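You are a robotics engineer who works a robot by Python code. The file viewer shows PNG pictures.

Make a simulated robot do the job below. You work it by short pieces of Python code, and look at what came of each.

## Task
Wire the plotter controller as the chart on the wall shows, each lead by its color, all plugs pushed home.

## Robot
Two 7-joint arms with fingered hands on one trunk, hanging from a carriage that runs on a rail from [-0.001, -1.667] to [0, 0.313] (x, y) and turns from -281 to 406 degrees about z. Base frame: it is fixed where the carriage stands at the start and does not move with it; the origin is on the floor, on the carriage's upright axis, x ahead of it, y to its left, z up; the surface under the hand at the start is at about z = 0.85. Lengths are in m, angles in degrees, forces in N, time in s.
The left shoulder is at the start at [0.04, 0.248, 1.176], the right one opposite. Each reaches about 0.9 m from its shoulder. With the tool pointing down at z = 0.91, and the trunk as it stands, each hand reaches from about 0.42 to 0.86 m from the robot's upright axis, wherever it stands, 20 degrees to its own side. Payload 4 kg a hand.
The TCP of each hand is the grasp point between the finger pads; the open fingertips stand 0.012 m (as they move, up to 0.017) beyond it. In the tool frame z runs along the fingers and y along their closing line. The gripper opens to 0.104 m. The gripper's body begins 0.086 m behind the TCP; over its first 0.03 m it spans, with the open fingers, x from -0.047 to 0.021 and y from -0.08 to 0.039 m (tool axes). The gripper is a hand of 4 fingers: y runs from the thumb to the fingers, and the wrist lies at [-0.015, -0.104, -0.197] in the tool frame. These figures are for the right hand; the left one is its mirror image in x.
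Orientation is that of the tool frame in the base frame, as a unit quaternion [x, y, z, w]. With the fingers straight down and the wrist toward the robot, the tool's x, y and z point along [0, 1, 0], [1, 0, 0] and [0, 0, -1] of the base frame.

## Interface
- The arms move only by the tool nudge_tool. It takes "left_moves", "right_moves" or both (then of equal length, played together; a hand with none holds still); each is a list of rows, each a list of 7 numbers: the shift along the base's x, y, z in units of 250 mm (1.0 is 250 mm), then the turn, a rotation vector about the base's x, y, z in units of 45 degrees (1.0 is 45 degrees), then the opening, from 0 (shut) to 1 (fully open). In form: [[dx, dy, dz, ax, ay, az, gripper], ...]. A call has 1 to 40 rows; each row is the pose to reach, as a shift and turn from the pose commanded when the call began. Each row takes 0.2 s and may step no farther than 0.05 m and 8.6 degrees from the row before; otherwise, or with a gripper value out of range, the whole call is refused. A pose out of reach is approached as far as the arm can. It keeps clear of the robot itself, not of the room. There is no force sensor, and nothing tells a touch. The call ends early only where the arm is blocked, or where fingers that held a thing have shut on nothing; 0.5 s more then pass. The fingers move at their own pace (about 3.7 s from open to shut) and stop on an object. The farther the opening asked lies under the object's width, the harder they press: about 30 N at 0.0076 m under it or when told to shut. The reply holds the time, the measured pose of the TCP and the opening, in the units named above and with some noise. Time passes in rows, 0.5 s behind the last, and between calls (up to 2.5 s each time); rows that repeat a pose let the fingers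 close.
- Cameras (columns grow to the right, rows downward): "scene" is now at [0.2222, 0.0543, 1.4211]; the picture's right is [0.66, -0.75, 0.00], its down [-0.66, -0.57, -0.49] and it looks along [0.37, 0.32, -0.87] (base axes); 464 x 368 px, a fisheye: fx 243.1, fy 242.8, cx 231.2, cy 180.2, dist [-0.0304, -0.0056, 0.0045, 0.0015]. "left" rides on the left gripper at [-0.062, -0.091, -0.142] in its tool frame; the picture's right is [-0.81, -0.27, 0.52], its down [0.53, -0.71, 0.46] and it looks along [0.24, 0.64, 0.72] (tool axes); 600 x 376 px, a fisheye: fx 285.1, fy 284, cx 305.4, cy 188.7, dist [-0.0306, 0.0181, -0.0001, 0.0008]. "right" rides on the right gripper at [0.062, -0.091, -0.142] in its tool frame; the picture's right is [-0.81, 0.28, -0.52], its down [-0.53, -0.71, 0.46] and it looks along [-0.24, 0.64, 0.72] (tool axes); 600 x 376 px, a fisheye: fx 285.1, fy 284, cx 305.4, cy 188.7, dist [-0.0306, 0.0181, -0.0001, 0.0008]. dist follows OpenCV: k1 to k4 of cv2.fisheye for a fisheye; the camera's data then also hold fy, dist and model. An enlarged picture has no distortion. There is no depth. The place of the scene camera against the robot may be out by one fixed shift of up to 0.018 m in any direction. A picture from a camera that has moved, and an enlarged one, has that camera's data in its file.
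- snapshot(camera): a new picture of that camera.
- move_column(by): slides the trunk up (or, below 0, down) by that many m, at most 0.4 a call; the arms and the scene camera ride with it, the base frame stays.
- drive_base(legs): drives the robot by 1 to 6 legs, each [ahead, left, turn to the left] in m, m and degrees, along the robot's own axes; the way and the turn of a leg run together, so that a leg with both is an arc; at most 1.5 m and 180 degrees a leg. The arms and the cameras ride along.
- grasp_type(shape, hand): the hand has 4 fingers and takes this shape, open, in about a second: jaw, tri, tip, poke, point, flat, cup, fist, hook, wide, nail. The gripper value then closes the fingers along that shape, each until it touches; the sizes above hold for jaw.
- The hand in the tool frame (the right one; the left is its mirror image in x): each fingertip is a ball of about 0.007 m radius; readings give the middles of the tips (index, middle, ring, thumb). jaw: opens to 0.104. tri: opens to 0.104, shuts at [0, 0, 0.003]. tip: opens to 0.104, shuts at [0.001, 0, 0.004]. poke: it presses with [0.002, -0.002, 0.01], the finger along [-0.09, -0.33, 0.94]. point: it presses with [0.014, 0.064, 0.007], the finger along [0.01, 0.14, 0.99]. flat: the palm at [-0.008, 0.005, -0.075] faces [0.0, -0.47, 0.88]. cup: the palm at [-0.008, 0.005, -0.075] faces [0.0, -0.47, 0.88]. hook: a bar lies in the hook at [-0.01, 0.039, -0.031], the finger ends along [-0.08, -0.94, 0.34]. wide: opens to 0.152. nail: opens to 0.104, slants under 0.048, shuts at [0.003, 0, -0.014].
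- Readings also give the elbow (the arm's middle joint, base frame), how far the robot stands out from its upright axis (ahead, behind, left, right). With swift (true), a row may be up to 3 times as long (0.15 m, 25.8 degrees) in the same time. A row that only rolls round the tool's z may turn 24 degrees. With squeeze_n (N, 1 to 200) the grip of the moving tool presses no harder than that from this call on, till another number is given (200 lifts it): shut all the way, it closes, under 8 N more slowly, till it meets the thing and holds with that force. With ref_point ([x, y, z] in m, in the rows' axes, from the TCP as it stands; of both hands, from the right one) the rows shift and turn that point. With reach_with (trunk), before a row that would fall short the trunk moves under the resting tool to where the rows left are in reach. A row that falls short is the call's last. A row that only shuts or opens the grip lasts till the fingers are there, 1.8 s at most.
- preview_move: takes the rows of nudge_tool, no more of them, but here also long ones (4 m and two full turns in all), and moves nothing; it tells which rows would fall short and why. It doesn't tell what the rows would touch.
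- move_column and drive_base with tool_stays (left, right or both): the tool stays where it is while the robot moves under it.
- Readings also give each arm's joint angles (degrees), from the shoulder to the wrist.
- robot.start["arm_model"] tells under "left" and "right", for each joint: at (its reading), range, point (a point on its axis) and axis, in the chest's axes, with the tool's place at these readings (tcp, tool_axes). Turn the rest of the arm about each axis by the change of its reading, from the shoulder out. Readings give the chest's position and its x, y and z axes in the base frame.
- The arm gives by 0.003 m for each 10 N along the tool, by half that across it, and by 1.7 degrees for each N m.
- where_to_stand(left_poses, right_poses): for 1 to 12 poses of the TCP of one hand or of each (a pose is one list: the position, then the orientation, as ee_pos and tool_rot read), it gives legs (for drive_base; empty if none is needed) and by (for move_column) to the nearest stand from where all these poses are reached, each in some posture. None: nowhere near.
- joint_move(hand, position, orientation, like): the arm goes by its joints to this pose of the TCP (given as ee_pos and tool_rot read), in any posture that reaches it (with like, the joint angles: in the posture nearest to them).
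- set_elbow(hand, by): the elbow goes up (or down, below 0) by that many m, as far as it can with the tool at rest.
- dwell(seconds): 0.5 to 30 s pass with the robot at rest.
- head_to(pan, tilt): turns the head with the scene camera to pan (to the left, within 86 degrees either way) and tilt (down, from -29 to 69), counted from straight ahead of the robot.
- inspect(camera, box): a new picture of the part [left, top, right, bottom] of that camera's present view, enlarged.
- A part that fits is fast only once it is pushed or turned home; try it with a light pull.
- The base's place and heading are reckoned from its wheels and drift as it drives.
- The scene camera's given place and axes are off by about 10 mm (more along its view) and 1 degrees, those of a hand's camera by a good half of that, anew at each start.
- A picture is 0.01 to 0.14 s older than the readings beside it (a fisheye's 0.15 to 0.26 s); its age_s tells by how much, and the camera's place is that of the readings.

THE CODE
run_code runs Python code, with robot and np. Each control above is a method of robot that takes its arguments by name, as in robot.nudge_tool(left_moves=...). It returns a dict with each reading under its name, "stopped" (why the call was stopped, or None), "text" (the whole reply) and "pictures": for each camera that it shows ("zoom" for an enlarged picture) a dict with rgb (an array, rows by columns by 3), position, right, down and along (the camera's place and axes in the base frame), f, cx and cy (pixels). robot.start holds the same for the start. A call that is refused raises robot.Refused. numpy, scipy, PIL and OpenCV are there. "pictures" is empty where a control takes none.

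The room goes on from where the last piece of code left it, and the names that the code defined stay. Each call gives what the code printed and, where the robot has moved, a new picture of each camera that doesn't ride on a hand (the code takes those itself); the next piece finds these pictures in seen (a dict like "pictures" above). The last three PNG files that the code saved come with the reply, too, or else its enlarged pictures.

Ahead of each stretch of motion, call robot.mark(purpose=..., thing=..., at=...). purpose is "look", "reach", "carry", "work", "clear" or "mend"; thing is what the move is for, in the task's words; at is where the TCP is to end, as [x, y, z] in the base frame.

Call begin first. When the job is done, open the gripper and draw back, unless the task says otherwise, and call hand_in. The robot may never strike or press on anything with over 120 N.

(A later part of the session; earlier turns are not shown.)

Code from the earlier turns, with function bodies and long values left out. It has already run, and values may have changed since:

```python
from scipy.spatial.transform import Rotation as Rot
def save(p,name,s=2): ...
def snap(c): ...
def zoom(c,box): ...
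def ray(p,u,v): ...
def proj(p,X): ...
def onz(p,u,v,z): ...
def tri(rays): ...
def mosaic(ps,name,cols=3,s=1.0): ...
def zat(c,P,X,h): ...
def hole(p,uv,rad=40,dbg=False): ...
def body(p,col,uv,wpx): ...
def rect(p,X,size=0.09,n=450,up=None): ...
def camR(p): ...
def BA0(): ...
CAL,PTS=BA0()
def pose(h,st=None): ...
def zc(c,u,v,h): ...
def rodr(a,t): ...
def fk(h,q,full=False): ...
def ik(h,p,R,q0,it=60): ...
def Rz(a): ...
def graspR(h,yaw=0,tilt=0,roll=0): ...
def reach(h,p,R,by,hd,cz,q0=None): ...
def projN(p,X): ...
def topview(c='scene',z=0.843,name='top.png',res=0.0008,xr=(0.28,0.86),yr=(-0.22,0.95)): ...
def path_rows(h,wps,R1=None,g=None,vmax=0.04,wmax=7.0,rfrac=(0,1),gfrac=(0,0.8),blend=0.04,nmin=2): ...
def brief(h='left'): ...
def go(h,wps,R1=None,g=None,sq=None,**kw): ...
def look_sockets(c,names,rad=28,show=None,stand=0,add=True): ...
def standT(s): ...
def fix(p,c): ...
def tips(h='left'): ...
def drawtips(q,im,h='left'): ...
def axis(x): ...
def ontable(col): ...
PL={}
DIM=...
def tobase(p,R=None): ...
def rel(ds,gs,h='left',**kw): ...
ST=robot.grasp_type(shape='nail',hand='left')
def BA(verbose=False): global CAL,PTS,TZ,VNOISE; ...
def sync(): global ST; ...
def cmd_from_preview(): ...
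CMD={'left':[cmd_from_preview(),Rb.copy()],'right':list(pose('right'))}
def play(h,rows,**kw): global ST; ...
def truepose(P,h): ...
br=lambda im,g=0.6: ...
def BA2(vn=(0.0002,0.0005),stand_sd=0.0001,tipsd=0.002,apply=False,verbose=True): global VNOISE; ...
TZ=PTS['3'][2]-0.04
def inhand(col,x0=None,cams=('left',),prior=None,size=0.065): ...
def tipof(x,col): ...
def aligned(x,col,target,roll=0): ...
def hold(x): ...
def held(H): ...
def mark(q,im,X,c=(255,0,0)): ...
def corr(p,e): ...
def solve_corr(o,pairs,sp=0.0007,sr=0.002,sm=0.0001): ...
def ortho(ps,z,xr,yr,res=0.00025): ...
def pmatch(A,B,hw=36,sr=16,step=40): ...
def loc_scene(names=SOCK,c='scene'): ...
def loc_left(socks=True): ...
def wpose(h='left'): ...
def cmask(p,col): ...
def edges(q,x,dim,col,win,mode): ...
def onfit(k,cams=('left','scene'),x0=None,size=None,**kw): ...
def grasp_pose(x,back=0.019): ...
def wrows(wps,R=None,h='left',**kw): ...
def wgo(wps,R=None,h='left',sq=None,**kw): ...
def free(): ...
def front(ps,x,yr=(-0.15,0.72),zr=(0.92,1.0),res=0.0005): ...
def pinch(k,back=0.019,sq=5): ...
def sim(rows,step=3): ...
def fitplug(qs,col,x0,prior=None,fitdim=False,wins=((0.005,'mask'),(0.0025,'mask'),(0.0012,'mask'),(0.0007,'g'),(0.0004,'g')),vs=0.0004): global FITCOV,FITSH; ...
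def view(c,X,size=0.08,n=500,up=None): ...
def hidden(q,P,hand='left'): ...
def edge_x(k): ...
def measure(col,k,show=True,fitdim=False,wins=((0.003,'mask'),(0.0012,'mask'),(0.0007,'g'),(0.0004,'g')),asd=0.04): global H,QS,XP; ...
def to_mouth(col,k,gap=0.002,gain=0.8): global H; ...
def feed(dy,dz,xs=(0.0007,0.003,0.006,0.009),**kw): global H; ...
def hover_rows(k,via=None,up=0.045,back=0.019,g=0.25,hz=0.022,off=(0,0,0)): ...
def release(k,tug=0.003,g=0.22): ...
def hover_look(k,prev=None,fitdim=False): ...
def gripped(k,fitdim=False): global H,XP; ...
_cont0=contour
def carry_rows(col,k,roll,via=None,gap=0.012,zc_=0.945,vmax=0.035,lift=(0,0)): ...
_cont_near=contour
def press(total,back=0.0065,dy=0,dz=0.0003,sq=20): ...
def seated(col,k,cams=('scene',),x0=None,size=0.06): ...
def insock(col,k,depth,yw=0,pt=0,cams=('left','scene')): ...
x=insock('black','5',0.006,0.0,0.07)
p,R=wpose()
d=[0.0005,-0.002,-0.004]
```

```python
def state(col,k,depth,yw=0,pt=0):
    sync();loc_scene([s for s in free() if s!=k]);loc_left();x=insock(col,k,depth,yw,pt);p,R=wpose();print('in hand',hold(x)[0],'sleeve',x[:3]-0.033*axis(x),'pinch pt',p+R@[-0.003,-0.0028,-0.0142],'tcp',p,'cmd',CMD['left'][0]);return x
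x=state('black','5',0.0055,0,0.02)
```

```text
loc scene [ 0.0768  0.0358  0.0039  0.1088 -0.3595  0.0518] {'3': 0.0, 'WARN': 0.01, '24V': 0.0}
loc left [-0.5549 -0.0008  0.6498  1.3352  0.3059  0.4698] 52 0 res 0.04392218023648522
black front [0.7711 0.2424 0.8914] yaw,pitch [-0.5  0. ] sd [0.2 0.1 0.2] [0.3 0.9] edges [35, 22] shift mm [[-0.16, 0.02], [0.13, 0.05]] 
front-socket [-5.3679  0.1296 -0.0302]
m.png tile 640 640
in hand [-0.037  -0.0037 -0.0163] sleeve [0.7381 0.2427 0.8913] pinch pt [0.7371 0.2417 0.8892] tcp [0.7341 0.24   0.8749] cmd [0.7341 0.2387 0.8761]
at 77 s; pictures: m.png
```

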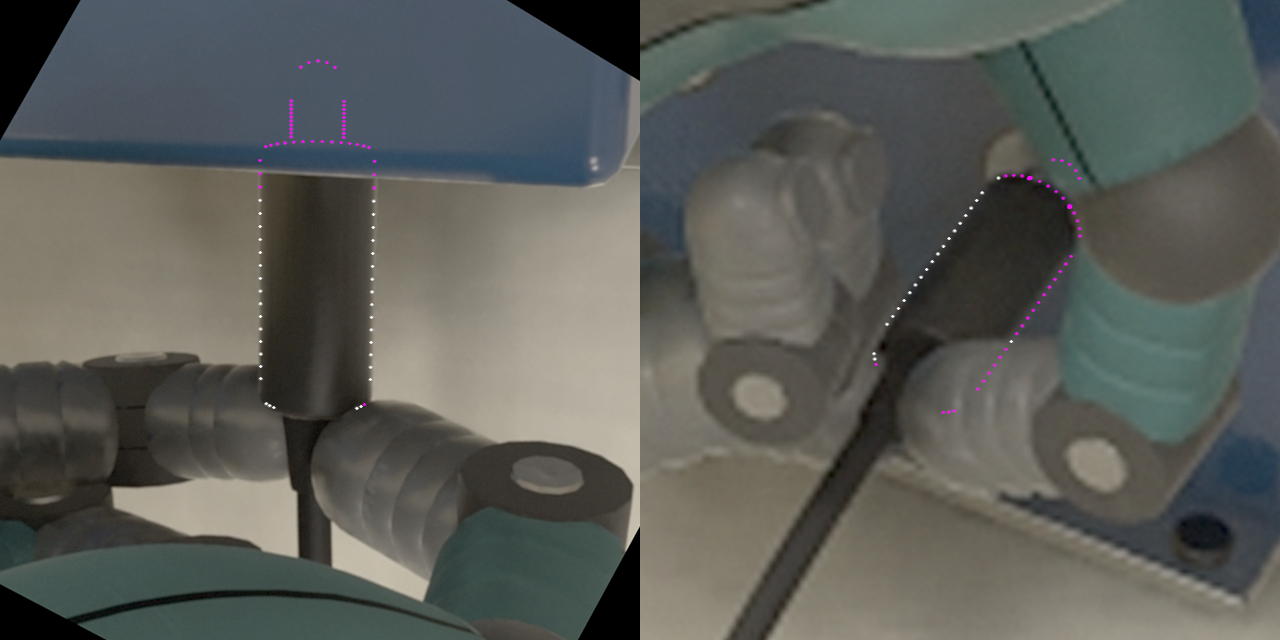

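```python
robot.mark(purpose='work',thing='black lead, plug into controller socket 5',at=[0.742,0.24,0.876])
rel([[0.001,0,0.0003],[0.003,-0.0002,0.001],[0.006,-0.0005,0.002],[0.009,-0.0006,0.0024],[0.012,-0.0006,0.0026]],0.0,squeeze_n=14)
```

```text
t 78.6 stop None pos [0.7402, 0.2394, 0.8753] w 0.0018 tips [-0.0045, 0.0058, -0.0125] [-0.0021, -0.0096, -0.0166] 
  q [20.4, 71.4, -15.9, 86.0, 58.9, -108.2, 134.6] elb [0.4651, 0.4291, 1.0812] chest [-0.0032, 0.1111, 1.1763]
at 79 s; pictures: scene
```

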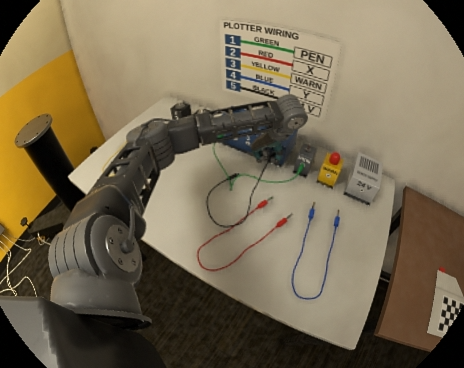

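```python
x=state('black','5',0.001);t,_=seated('black','5',x0=x)
```

```text
loc scene [ 0.2399  0.2823 -0.0486  0.2261 -0.8451  0.1203] {'X': 0.01, '3': 0.01, 'WARN': 0.01, '24V': 0.01}
loc left [-0.0149 -0.4868  1.831   1.0814 -0.1883  1.0425] 53 0 res 0.05987493344899035
black front [0.7761 0.2426 0.8916] yaw,pitch [-2.2 -2.5] sd [0.2 0.1 0.2] [0.5 1.3] edges [23, 20] shift mm [[-0.17, 0.01], [0.07, 0.02]] 
front-socket [-0.3414  0.3075  0.1596]
m.png tile 640 640
in hand [-0.0363 -0.0034 -0.0155] sleeve [0.7432 0.2438 0.893 ] pinch pt [0.7429 0.2418 0.8904] tcp [0.7398 0.2401 0.876 ] cmd [0.7461 0.2381 0.8787]
black front [0.7793 0.2424 0.8914] yaw,pitch [-2.5 -0.9] sd [0.8 0.1 0.2] [0.5 1.1] edges [20] shift mm [[-0.04, -0.03]] 
SEAT 5 [2.8273 0.1205 0.0421]
at 79 s; pictures: m.png
```

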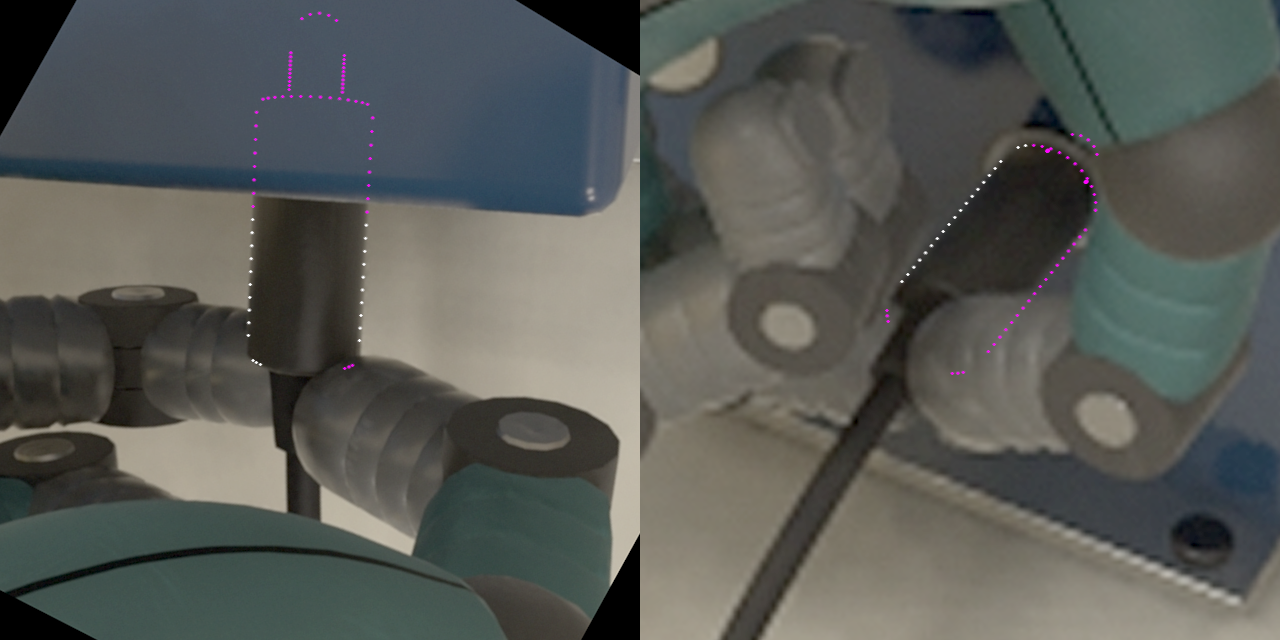

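```python
rel([[0.0015,-0.0008,-0.0003],[0.003,-0.0013,-0.0003],[0.003,-0.0013,-0.0003],[-0.001,-0.0008,-0.0015],[-0.005,0,-0.003]],0.0)
```

```text
t 79.9 stop None pos [0.739, 0.2379, 0.8732] w 0.0017 tips [-0.0045, 0.0058, -0.0125] [-0.0021, -0.0096, -0.0166] 
  q [19.2, 71.8, -15.4, 86.9, 59.3, -107.6, 135.4] elb [0.4656, 0.4315, 1.0849] chest [-0.001, 0.1099, 1.175]
at 80 s; pictures: scene
```

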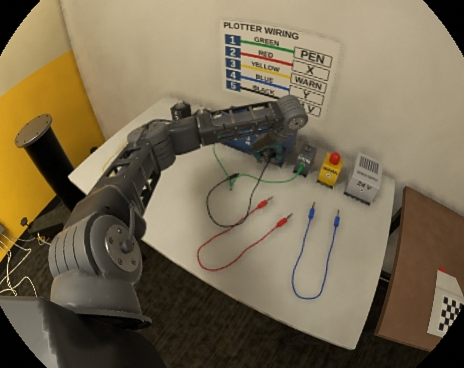

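```python
x=state('black','5',0.0);_=topview(z=TZ+0.004,xr=(0.44,0.82),yr=(0.05,0.55),res=0.0004)
t=onfit('black0',('scene',),x0=[0.658,0.315,0,np.radians(-25),0],size=0.11);mosaic([br(i) for i in t]+[br(view('left',PL['black0'][:3],0.14,480)['rgb'])],'n.png',s=1.4)
```

```text
loc scene [-0.4454  0.4052  0.02    0.7595  1.8794  0.6805] {'X': 0.02, '3': 0.04, 'WARN': 0.02, '24V': 0.03}
loc left [ 1.2673 -0.7585  0.1387  0.0664 -0.396   1.2619] 53 0 res 0.023225921609059872
black front [0.7773 0.2423 0.8914] yaw,pitch [ 1.  -1.4] sd [0.2 0.1 0.2] [0.4 1.1] edges [25, 25] shift mm [[-0.12, 0.01], [0.1, 0.03]] 
front-socket [ 0.8104  0.0434 -0.0027]
m.png tile 640 640
in hand [-0.0367 -0.0024 -0.0171] sleeve [0.7443 0.2417 0.8922] pinch pt [0.7436 0.2401 0.8888] tcp [0.7407 0.2384 0.8744] cmd [0.7411 0.2381 0.8757]
black front [0.6586 0.3182 0.8575] yaw,pitch [-19.9  -0. ] sd [0.6 0.5 0.5] [0.6 0.5] edges [39] shift mm [[-0.0, 0.0]] 
n.png tile 672 672
at 80 s; pictures: m.png, top.png, n.png
```

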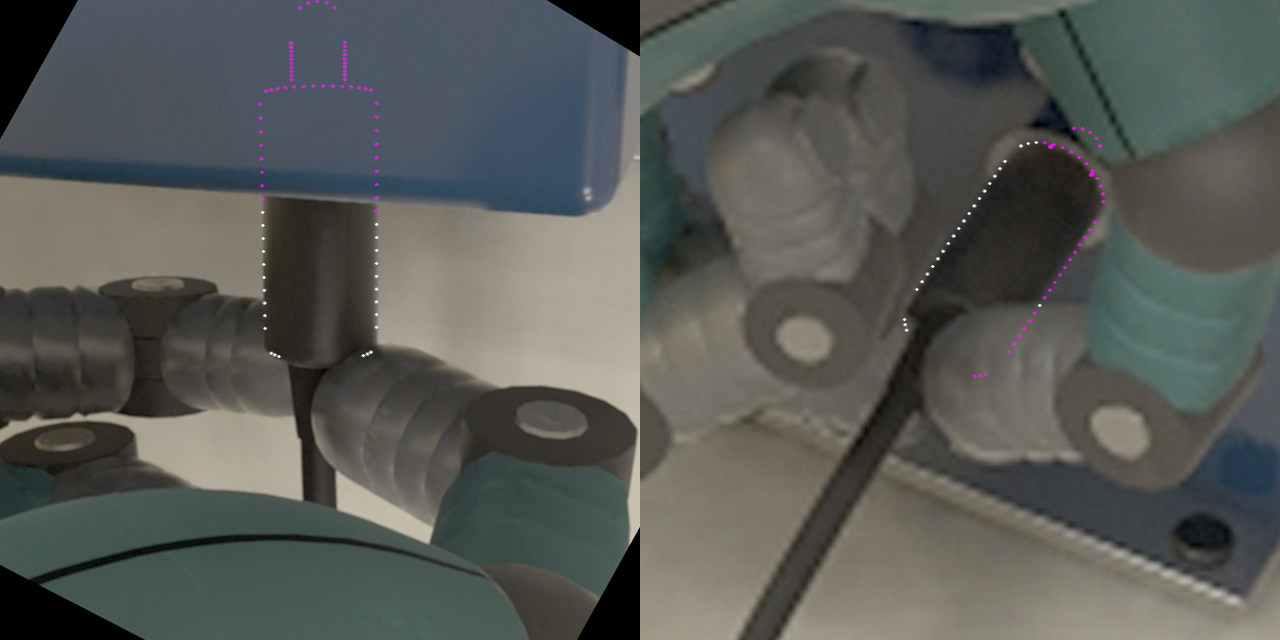

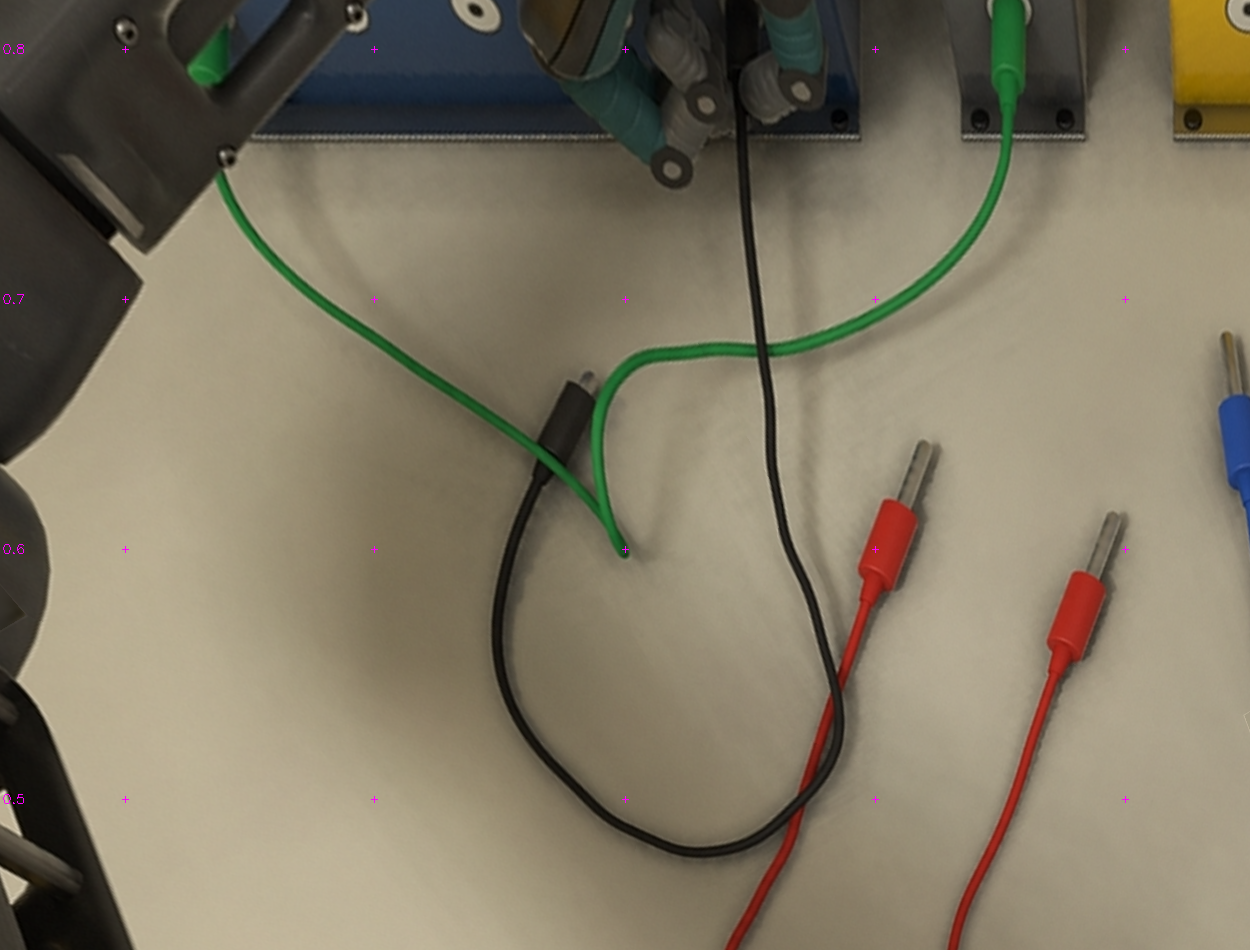

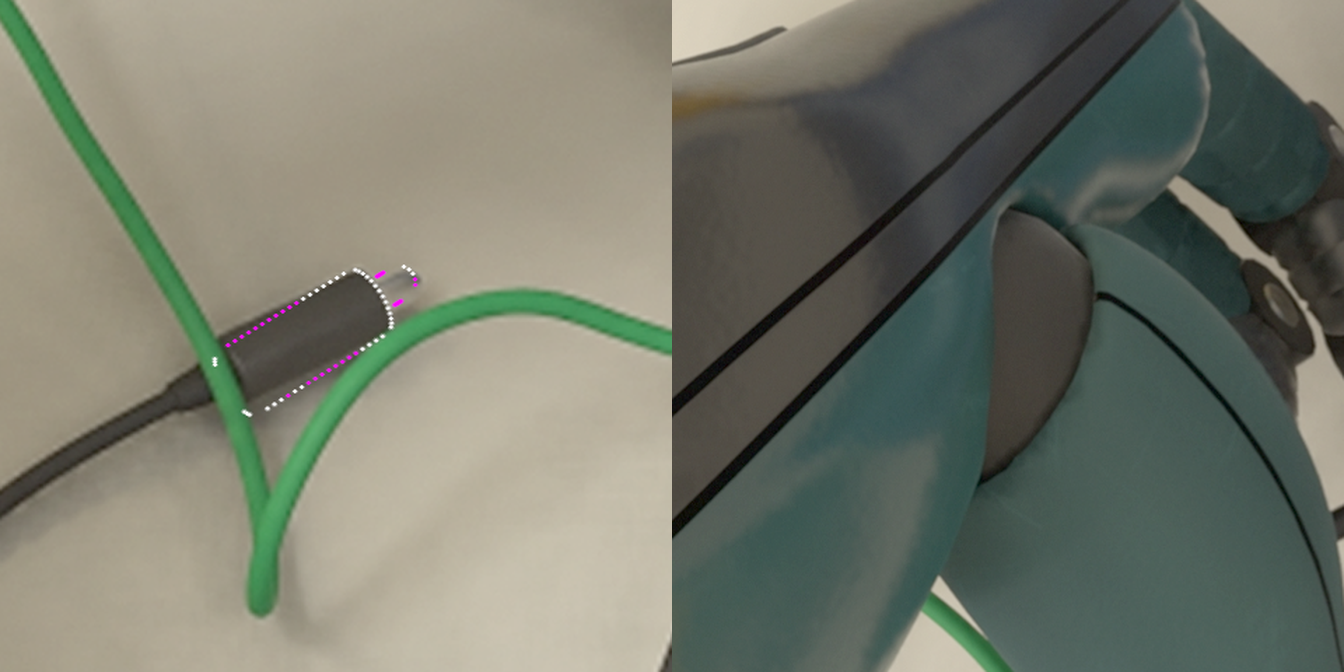

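```python
PL['black0'][3]=np.radians(-25)
release('5',g=0.2)
rows,p=hover_rows('black0',back=0.068,via=[[0.66,0.27,0.94]],up=0.05);robot.mark(purpose='reach',thing='black lead, second plug',at=grasp_pose(PL['black0'])[0].round(3).tolist())
print(robot.preview_move(left_moves=rows)['text']);play('left',rows)
```

```text
t 80.3 stop None pos [0.738, 0.2379, 0.8738] w 0.0017 tips [-0.0045, 0.0058, -0.0125] [-0.0022, -0.0097, -0.0164] 
  q [18.7, 72.0, -15.2, 87.3, 59.6, -107.5, 135.6] elb [0.4608, 0.4337, 1.0817] chest [0.0, 0.111, 1.1746]
t 81.3 stop None pos [0.7387, 0.2392, 0.876] w 0.0221 tips [-0.0034, 0.0185, -0.0146] [-0.0031, -0.0185, -0.0142] 
  q [18.8, 72.0, -15.2, 87.2, 59.6, -107.6, 135.4] elb [0.4608, 0.4337, 1.0817] chest [0.0001, 0.111, 1.1747]
every row is in reach
left fingertips at the last pose, as now bent (base frame): [[0.602, 0.363, 0.881], [0.583, 0.348, 0.915], [0.566, 0.352, 0.922], [0.586, 0.329, 0.882]]
t 84.4 stop None pos [0.5916, 0.3474, 0.8665] w 0.0259 tips [-0.0032, 0.0207, -0.0131] [-0.0043, -0.0203, -0.0149] 
  q [12.0, 118.4, -50.0, 128.5, 64.8, -73.9, 146.0] elb [0.4037, 0.4772, 1.3092] chest [0.0002, 0.1111, 1.1742]
at 84 s; pictures: scene
```

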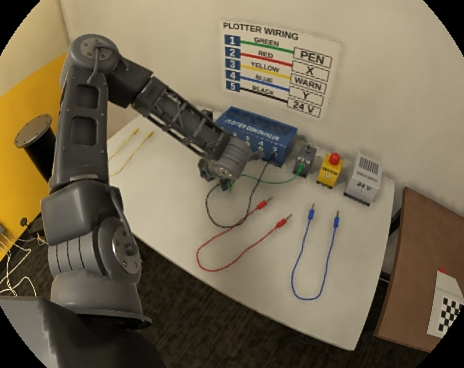

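```python
hover_look('black0',('black','5'))
GQ=[view(c,PL['black0'][:3]-0.035*axis(PL['black0']),0.16,700) for c in ('left','scene')];mosaic([br(q['rgb']) for q in GQ],'n.png')
```

```text
loc scene [-0.0187  0.0623  0.0043  0.2285  0.0634  0.1491] {'4': 0.0, 'WARN': 0.01, '24V': 0.01}
black front [0.7769 0.2423 0.8914] yaw,pitch [-0.6 -0.8] sd [0.3 0.1 0.2] [0.4 0.9] edges [56] shift mm [[-0.01, -0.0]] 
SEAT 5 [ 0.4766  0.0352 -0.015 ]
black front [0.6567 0.3166 0.8579] yaw,pitch [-19.8  -0.6] sd [0.3 0.3 0.4] [0.3 0.5] edges [55, 11] shift mm [[-0.1, -0.0], [0.34, -0.28]] 
m.png tile 480 480
[0.5928 0.348  0.8668] [0.6368 0.3248 0.8446]
n.png tile 700 700
at 84 s; pictures: m.png, n.png
```

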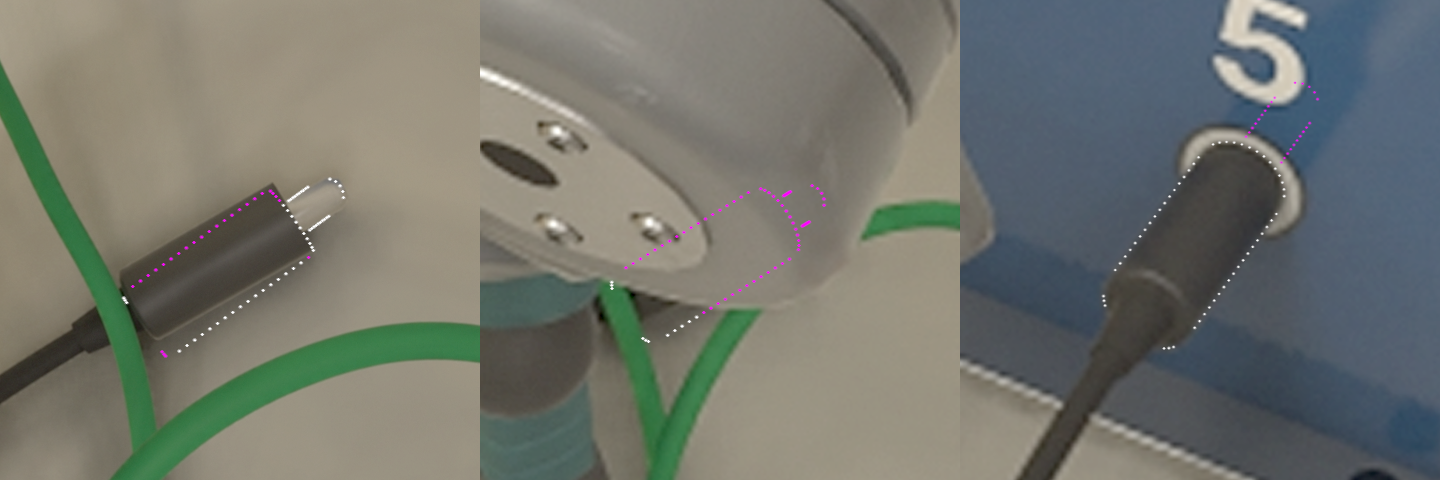

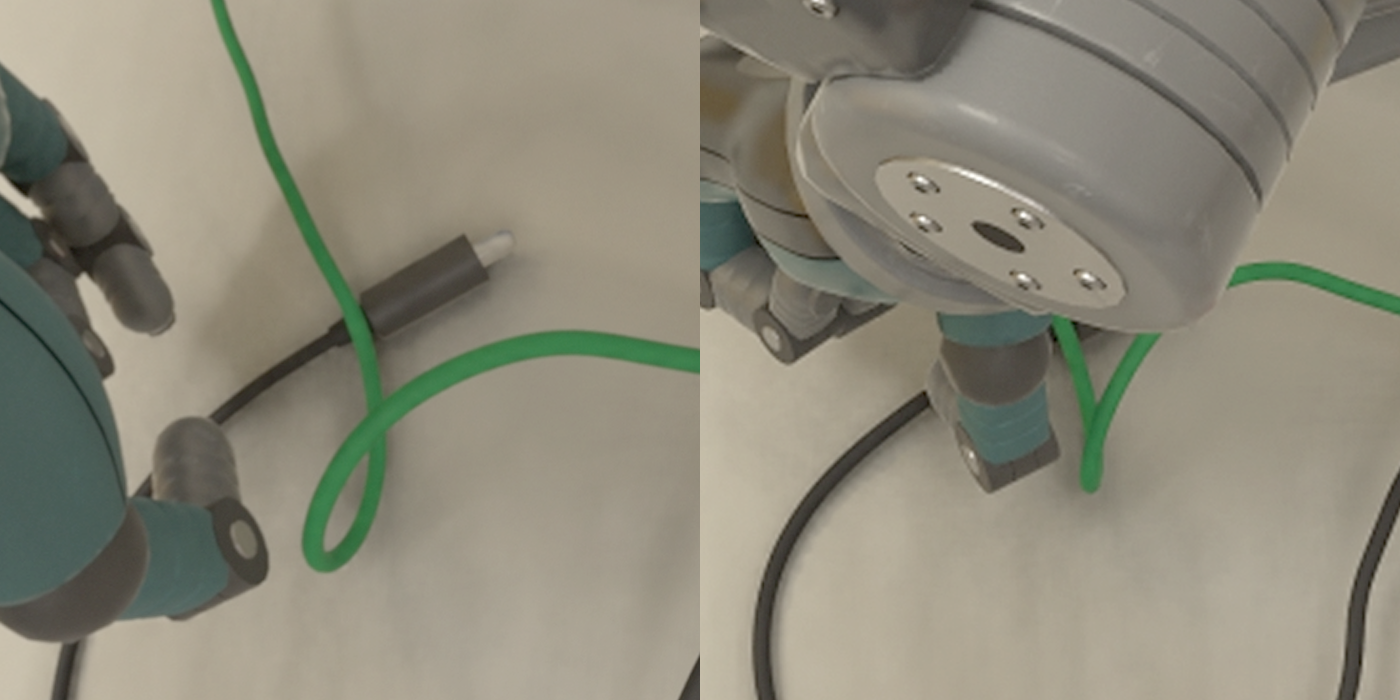

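```python
def manual(q,fr,re,col):
    z=TZ+DIM[col][0];F=onz(q,*fr,z);B=onz(q,*re,z);print('len',np.linalg.norm(F-B));return np.r_[F,np.arctan2(*(F-B)[1::-1]),0]
PL['black0']=manual(GQ[0],(476,251),(370,320),'black');print(PL['black0'][:3],np.degrees(PL['black0'][3]))
pa,R=grasp_pose(PL['black0'],0.064);pb,R=grasp_pose(PL['black0'],0.021)
wgo([pa+[0,0,0.0005],pb+[0,0,0.0005]],R,vmax=0.009,blend=0.01,rfrac=(0,0.4))
```

```text
len 0.02866395175963354
[0.6586 0.3182 0.8575] -22.741368808499875
t 86.7 stop None pos [0.6352, 0.3277, 0.8445] w 0.0259 tips [-0.0032, 0.0207, -0.0131] [-0.0043, -0.0203, -0.0149] 
  q [9.4, 106.9, -42.9, 117.9, 63.7, -81.0, 142.5] elb [0.432, 0.4792, 1.2517] chest [0.0001, 0.1111, 1.1742]
at 87 s; pictures: scene
```

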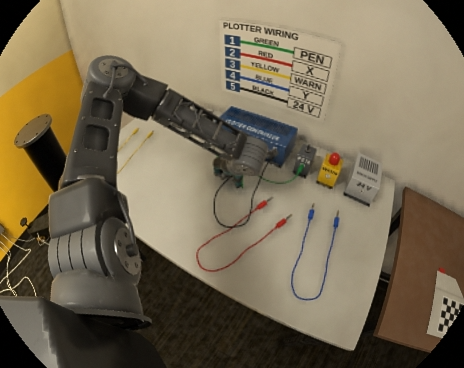

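```python
sync();GQ=[view(c,np.mean(tips(),0)+0.02*axis(PL['black0']),0.14,700) for c in ('left','scene')];mosaic([br(q['rgb']) for q in GQ],'n.png');print(wpose()[0])
```

```text
n.png tile 700 700
[0.6369 0.3266 0.8449]
at 87 s; pictures: n.png
```

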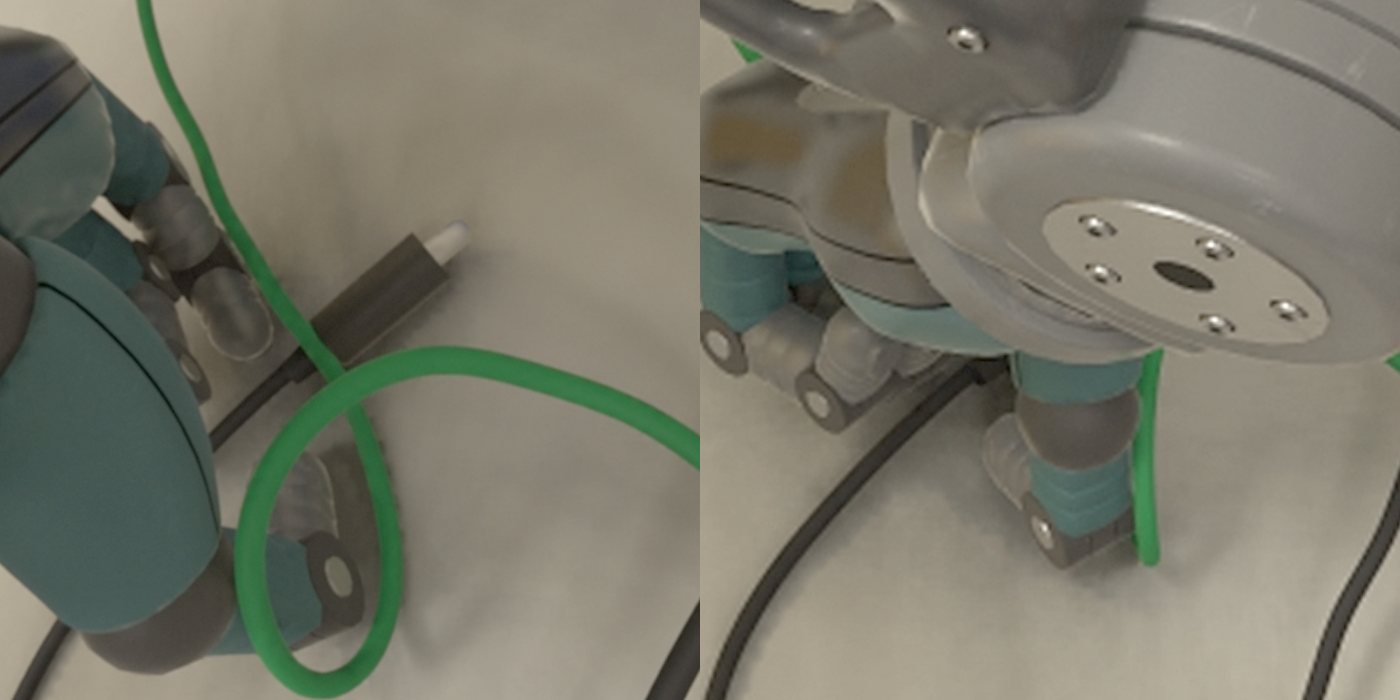

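```python
PL['black0']=manual(GQ[0],(431,251),(328,345),'black');print(PL['black0'][:3],np.degrees(PL['black0'][3]))
p,R=grasp_pose(PL['black0'],0.0395);p=p+R@[0,0.0015,0]+[0,0,-0.0005];print(p)
robot.mark(purpose='mend',thing='black lead, second plug, from under the green cord',at=[0.55,0.35,0.85])
rows=wrows([p],R,vmax=0.006,nmin=2);rows+=[rows[-1][:6]+[0.0]];play('left',rows,squeeze_n=5)
```

```text
len 0.02841675321841009
[0.6847 0.3192 0.8575] -9.21320854079092
[0.6437 0.3284 0.8441]
t 89.4 stop None pos [0.641, 0.3297, 0.8446] w 0.0001 tips [-0.0053, 0.0044, -0.0127] [-0.0033, -0.0098, -0.0154] 
  q [9.9, 101.1, -39.0, 111.5, 68.6, -90.2, 147.9] elb [0.4387, 0.4767, 1.2241] chest [0.0002, 0.1111, 1.1742]
at 89 s; pictures: scene
```

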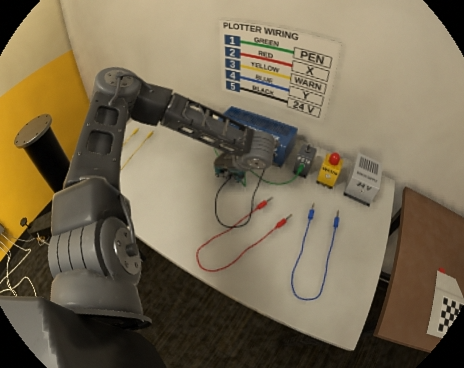

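```python
sync();GQ=[view(c,np.mean(tips(),0)+0.015*axis(PL['black0']),0.1,640) for c in ('left','scene')];mosaic([br(q['rgb']) for q in GQ],'n.png');print(wpose()[0])
```

```text
n.png tile 640 640
[0.644  0.3307 0.8456]
at 89 s; pictures: n.png
```

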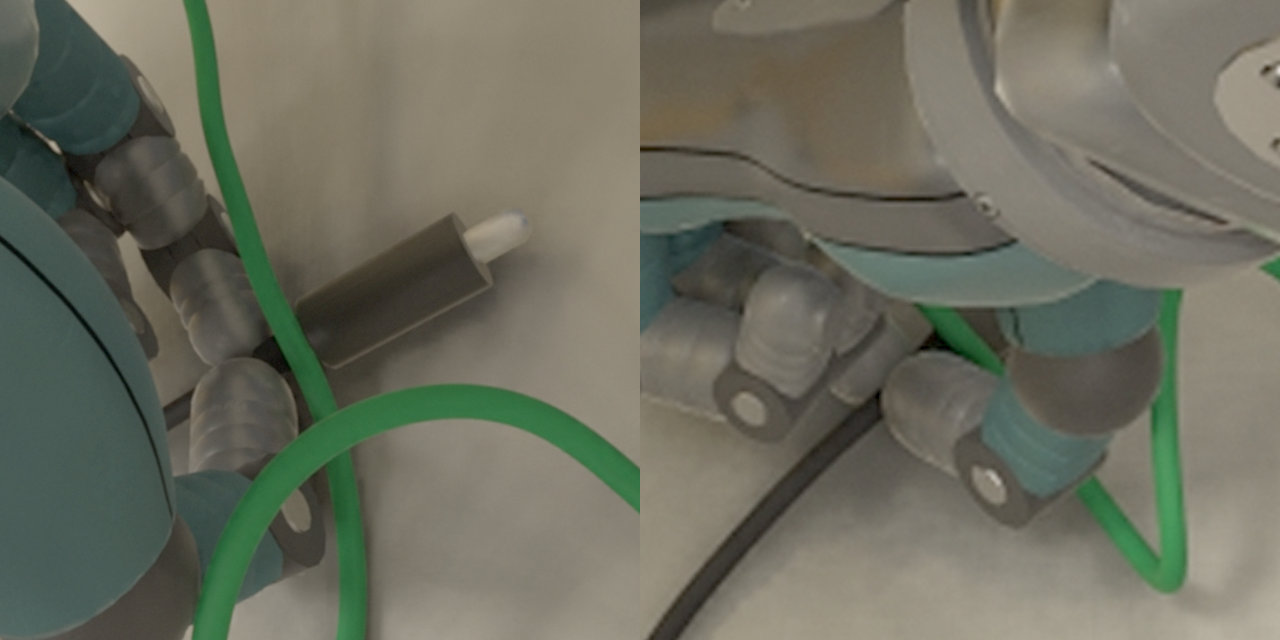

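```python
p0=wpose()[0]
wgo([[0.575,0.405,p0[2]-0.0003]],graspR('left',-25),vmax=0.014)
```

```text
t 91.9 stop None pos [0.5747, 0.4028, 0.8438] w 0.0001 tips [-0.0046, 0.0035, -0.0125] [-0.0033, -0.0098, -0.0154] 
  q [11.6, 123.3, -61.4, 129.6, 58.5, -62.7, 149.2] elb [0.3903, 0.4744, 1.3264] chest [0.0002, 0.111, 1.1742]
at 92 s; pictures: scene
```

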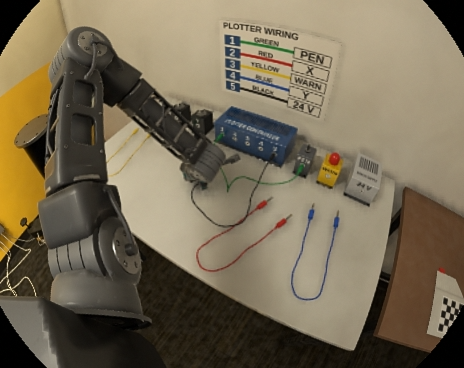

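```python
sync();GQ=[view(c,np.mean(tips(),0)+[0.03,-0.02,0],0.17,700) for c in ('left','scene')];mosaic([br(q['rgb']) for q in GQ],'n.png');print(wpose()[0])
```

```text
n.png tile 700 700
[0.5756 0.403  0.8444]
at 92 s; pictures: n.png
```

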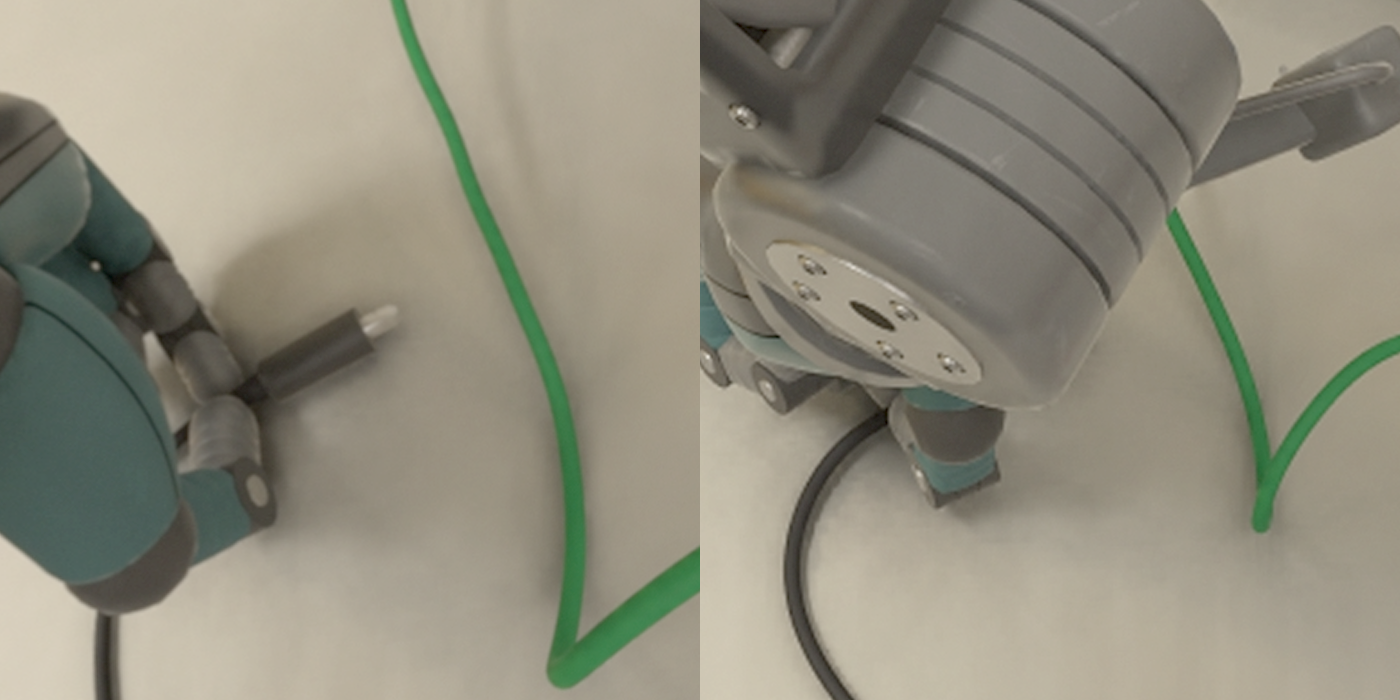

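```python
robot.mark(purpose='reach',thing='black lead, second plug',at=[0.592,0.394,0.844])
rel([[0,0,0]],0.25)
```

```text
t 92.8 stop None pos [0.5747, 0.4028, 0.8437] w 0.026 tips [-0.0016, 0.0194, -0.0134] [-0.0016, -0.0212, -0.0152] 
  q [11.5, 123.3, -61.3, 129.6, 58.5, -62.7, 149.2] elb [0.3903, 0.4744, 1.3264] chest [0.0002, 0.111, 1.1742]
at 93 s; pictures: scene
```

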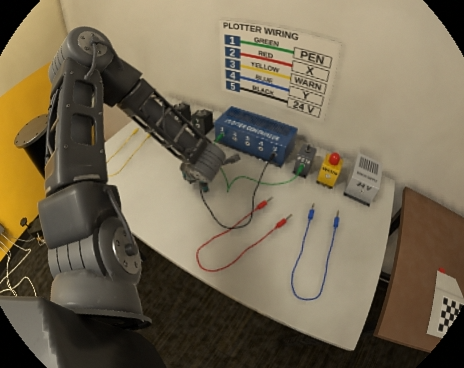

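```python
sync();GQ=[view('left',np.mean(tips(),0)+[0.02,-0.01,0],0.09,720)];mosaic([br(q['rgb']) for q in GQ],'n.png');print(wpose()[0])
```

```text
n.png tile 720 720
[0.5757 0.403  0.8444]
at 93 s; pictures: n.png
```

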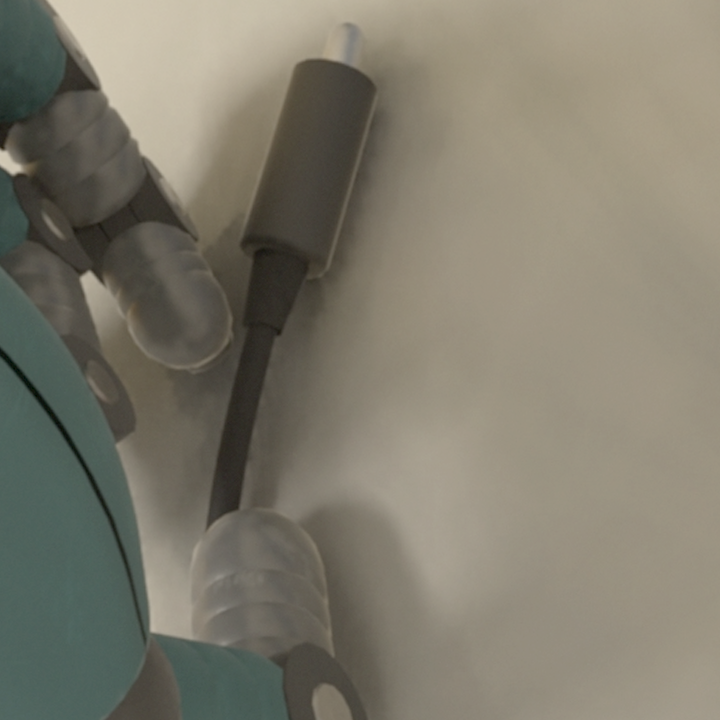

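```python
PL['black0']=manual(GQ[0],(336,78),(285,259),'black');print(PL['black0'][:3],np.degrees(PL['black0'][3]))
pa,R=grasp_pose(PL['black0'],0.042);p,R=grasp_pose(PL['black0'],0.023);print(pa,p)
rows=wrows([pa+[0,0,0.001],p+[0,0,0.0005]],R,vmax=0.008,wmax=7.5,rfrac=(0,0.8));print(len(rows),robot.preview_move(left_moves=rows)['text'])
```

```text
len 0.028702426784401963
[0.6264 0.4268 0.8575] 29.207485534884988
[0.5871 0.406  0.8446] [0.6036 0.4152 0.8446]
18 every row is in reach
left fingertips at the last pose, as now bent (base frame): [[0.594, 0.434, 0.859], [0.596, 0.408, 0.892], [0.583, 0.398, 0.901], [0.614, 0.399, 0.859]]
at 93 s; pictures: scene
```

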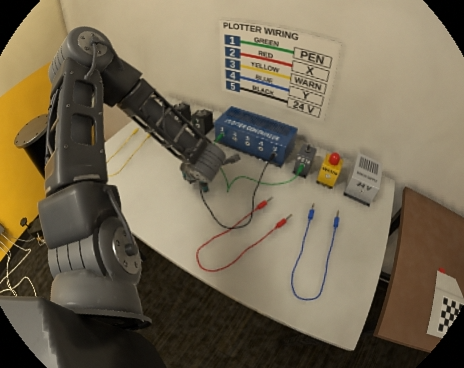

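```python
rows=wrows([pa+[0,0,0.0015],p+[0,0,0.001]],R,vmax=0.008,wmax=8.2,rfrac=(0,0.85));play('left',rows)
```

```text
t 96.3 stop None pos [0.6017, 0.4159, 0.8455] w 0.026 tips [-0.0016, 0.0194, -0.0134] [-0.0016, -0.0212, -0.0152] 
  q [14.0, 109.6, -52.3, 105.1, 92.2, -85.9, 166.8] elb [0.4203, 0.4852, 1.2653] chest [0.0002, 0.111, 1.1742]
at 96 s; pictures: scene
```

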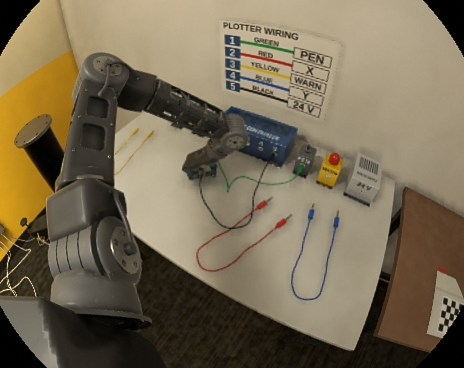

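```python
sync();GQ=[view('left',np.mean(tips(),0)+0.01*axis(PL['black0']),0.08,720)];mosaic([br(q['rgb']) for q in GQ],'n.png');print(wpose()[0],Rot.from_matrix(wpose()[1]@R.T).as_rotvec(degrees=True))
```

```text
n.png tile 720 720
[0.6021 0.416  0.8454] [-0.0548 -0.0687 -0.1147]
at 96 s; pictures: n.png
```

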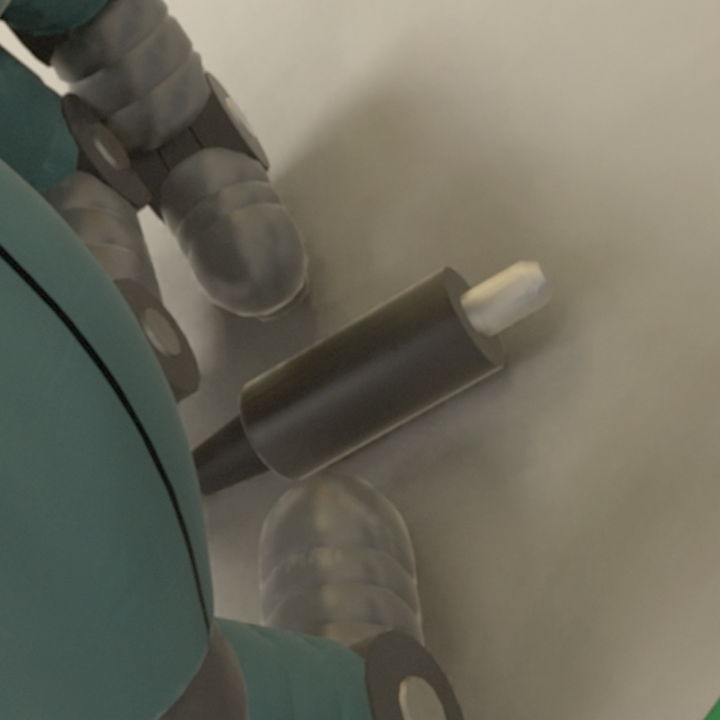

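```python
PL['black0']=manual(GQ[0],(474,317),(268,433),'black');print(PL['black0'][:3],np.degrees(PL['black0'][3]))
p,R=grasp_pose(PL['black0'],0.022);d=p-wpose()[0]+[0,0,-0.0007];print(d)
rel([d,d],[0.25,0],squeeze_n=5)
```

```text
len 0.027890778380419368
[0.6251 0.4263 0.8575] 27.9024557480784
[ 0.0008 -0.0003 -0.0015]
t 98.0 stop None pos [0.6024, 0.4147, 0.8432] w 0.0082 tips [-0.0036, 0.0102, -0.0144] [-0.0027, -0.0121, -0.0164] 
  q [13.9, 109.2, -52.2, 104.9, 91.9, -86.0, 167.0] elb [0.4208, 0.4845, 1.2647] chest [0.0002, 0.1111, 1.1742]
at 98 s; pictures: scene
```

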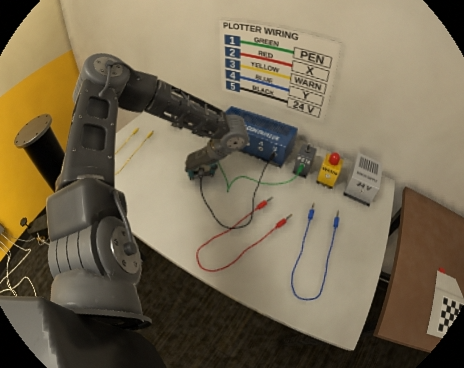

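```python
contour=_cont_near;x=gripped('black0');contour=_cont0
def high_rows(col,k,roll,via,gap=0.012,vmax=0.04,rfrac=(0.05,0.6)):
    p,R=aligned(XP,col,PTS[k]-[gap,0,0],roll);p0=wpose()[0]
    return wrows([p0+[0,0,0.07]]+via+[p+[-0.02,0,0.05],p-[0.015,0,0],p],R,vmax=vmax,blend=0.07,rfrac=rfrac),p
for roll in (-18,-25):
    rows,p=high_rows('black','24V',roll,[[0.66,0.27,1.17],[0.70,0.02,1.12]]);print(len(rows),p);print(robot.preview_move(left_moves=rows)['text'])
```

```text
black front [0.626  0.4243 0.8575] yaw,pitch [29.4  0. ] sd [0.4 0.4 0.4] [0.4 0.6] edges [61] shift mm [[-0.21, -0.19]] 
in hand (array([-0.025 , -0.0032, -0.0146]), array([-1.    ,  0.0027, -0.001 ]))
m.png tile 640 640
30 [ 0.7302 -0.0692  0.8766]
left hand would fall short: row 25, 26, 27, 28, 29, 30 (row 25: joint 1, 2 at its end (1 is at the shoulder); short by 0.016 m and 0.0 degrees; another posture of the arm reaches the last pose; with reach_with the robot looks for a place from which the rows are in reach)
left fingertips at the last pose, as now bent (base frame): [[0.734, -0.055, 0.887], [0.721, -0.056, 0.928], [0.705, -0.057, 0.936], [0.733, -0.076, 0.896]]
30 [ 0.7302 -0.071   0.8768]
left hand would fall short: row 27, 28, 29, 30 (row 27: joint 1, 2 at its end (1 is at the shoulder); short by 0.019 m and 0.0 degrees; another posture of the arm reaches the last pose; with reach_with the robot looks for a place from which the rows are in reach)
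left fingertips at the last pose, as now bent (base frame): [[0.734, -0.055, 0.886], [0.721, -0.052, 0.926], [0.705, -0.051, 0.935], [0.733, -0.075, 0.897]]
at 98 s; pictures: scene, m.png
```

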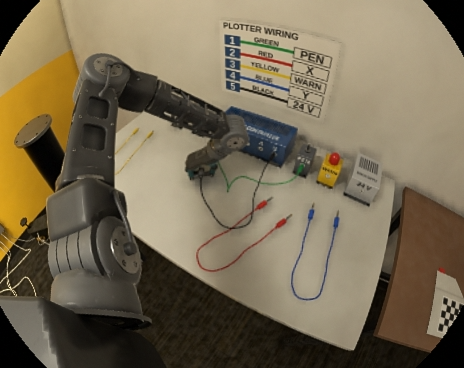

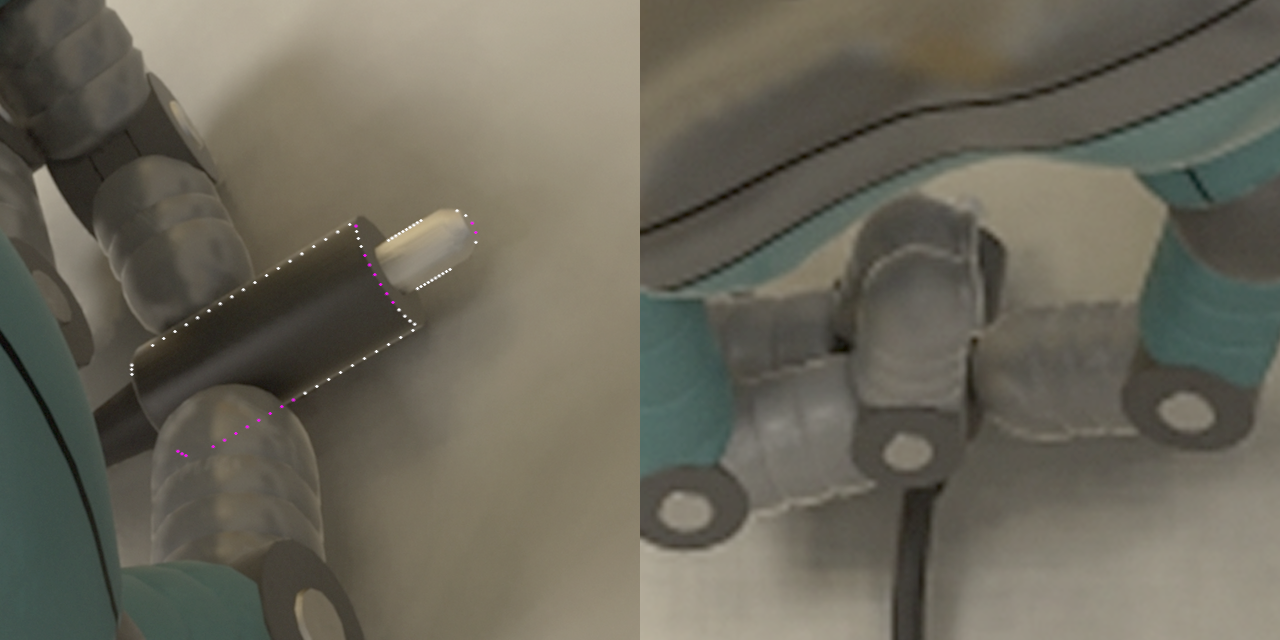

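```python
def slide(dy):
    global ST
    B=np.array(ST['chest axes']);c0=np.array(ST['chest position']);ST=robot.drive_base(legs=[[float(dy*B[0,1]),float(dy*B[1,1]),0]]);c1=np.array(ST['chest position']);D=np.array(ST['chest axes']).T@B
    CMD['left']=[c1+D@(CMD['left'][0]-c0),D@CMD['left'][1]];brief();print(ST['chest axes'][0]);sync()
p,R=aligned(XP,'black',PTS['24V']-[0.012,0,0],-18);p0=wpose()[0]
robot.mark(purpose='carry',thing='black lead, second plug to 24 V',at=p.round(3).tolist())
rows=wrows([p0+[0,0,0.07],[0.665,0.28,1.15]],R,vmax=0.04,blend=0.05,rfrac=(0.1,1));t=robot.preview_move(left_moves=rows)['text'];print(t)
if t.startswith('every'):
    play('left',rows,squeeze_n=8);slide(-0.27)
```

```text
every row is in reach
left fingertips at the last pose, as now bent (base frame): [[0.669, 0.295, 1.161], [0.656, 0.293, 1.201], [0.64, 0.293, 1.21], [0.668, 0.273, 1.17]]
t 100.8 stop None pos [0.6655, 0.2813, 1.1514] w 0.0068 tips [-0.0041, 0.0088, -0.0144] [-0.0023, -0.0134, -0.0148] 
  q [14.1, 128.5, -15.4, 98.5, 112.7, -99.3, 130.7] elb [0.3703, 0.4557, 1.3729] chest [0.0003, 0.111, 1.1745]
t 103.2 stop None pos [0.6652, 0.0124, 1.1514] w 0.0068 tips [-0.0041, 0.0088, -0.0144] [-0.0023, -0.0134, -0.0148] 
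  q [14.2, 128.4, -15.5, 98.5, 112.6, -99.3, 130.8] elb [0.3703, 0.1872, 1.3732] chest [0.0002, -0.1583, 1.1754]
[0.7133, -0.7009, 0.0]
at 103 s; pictures: scene
```

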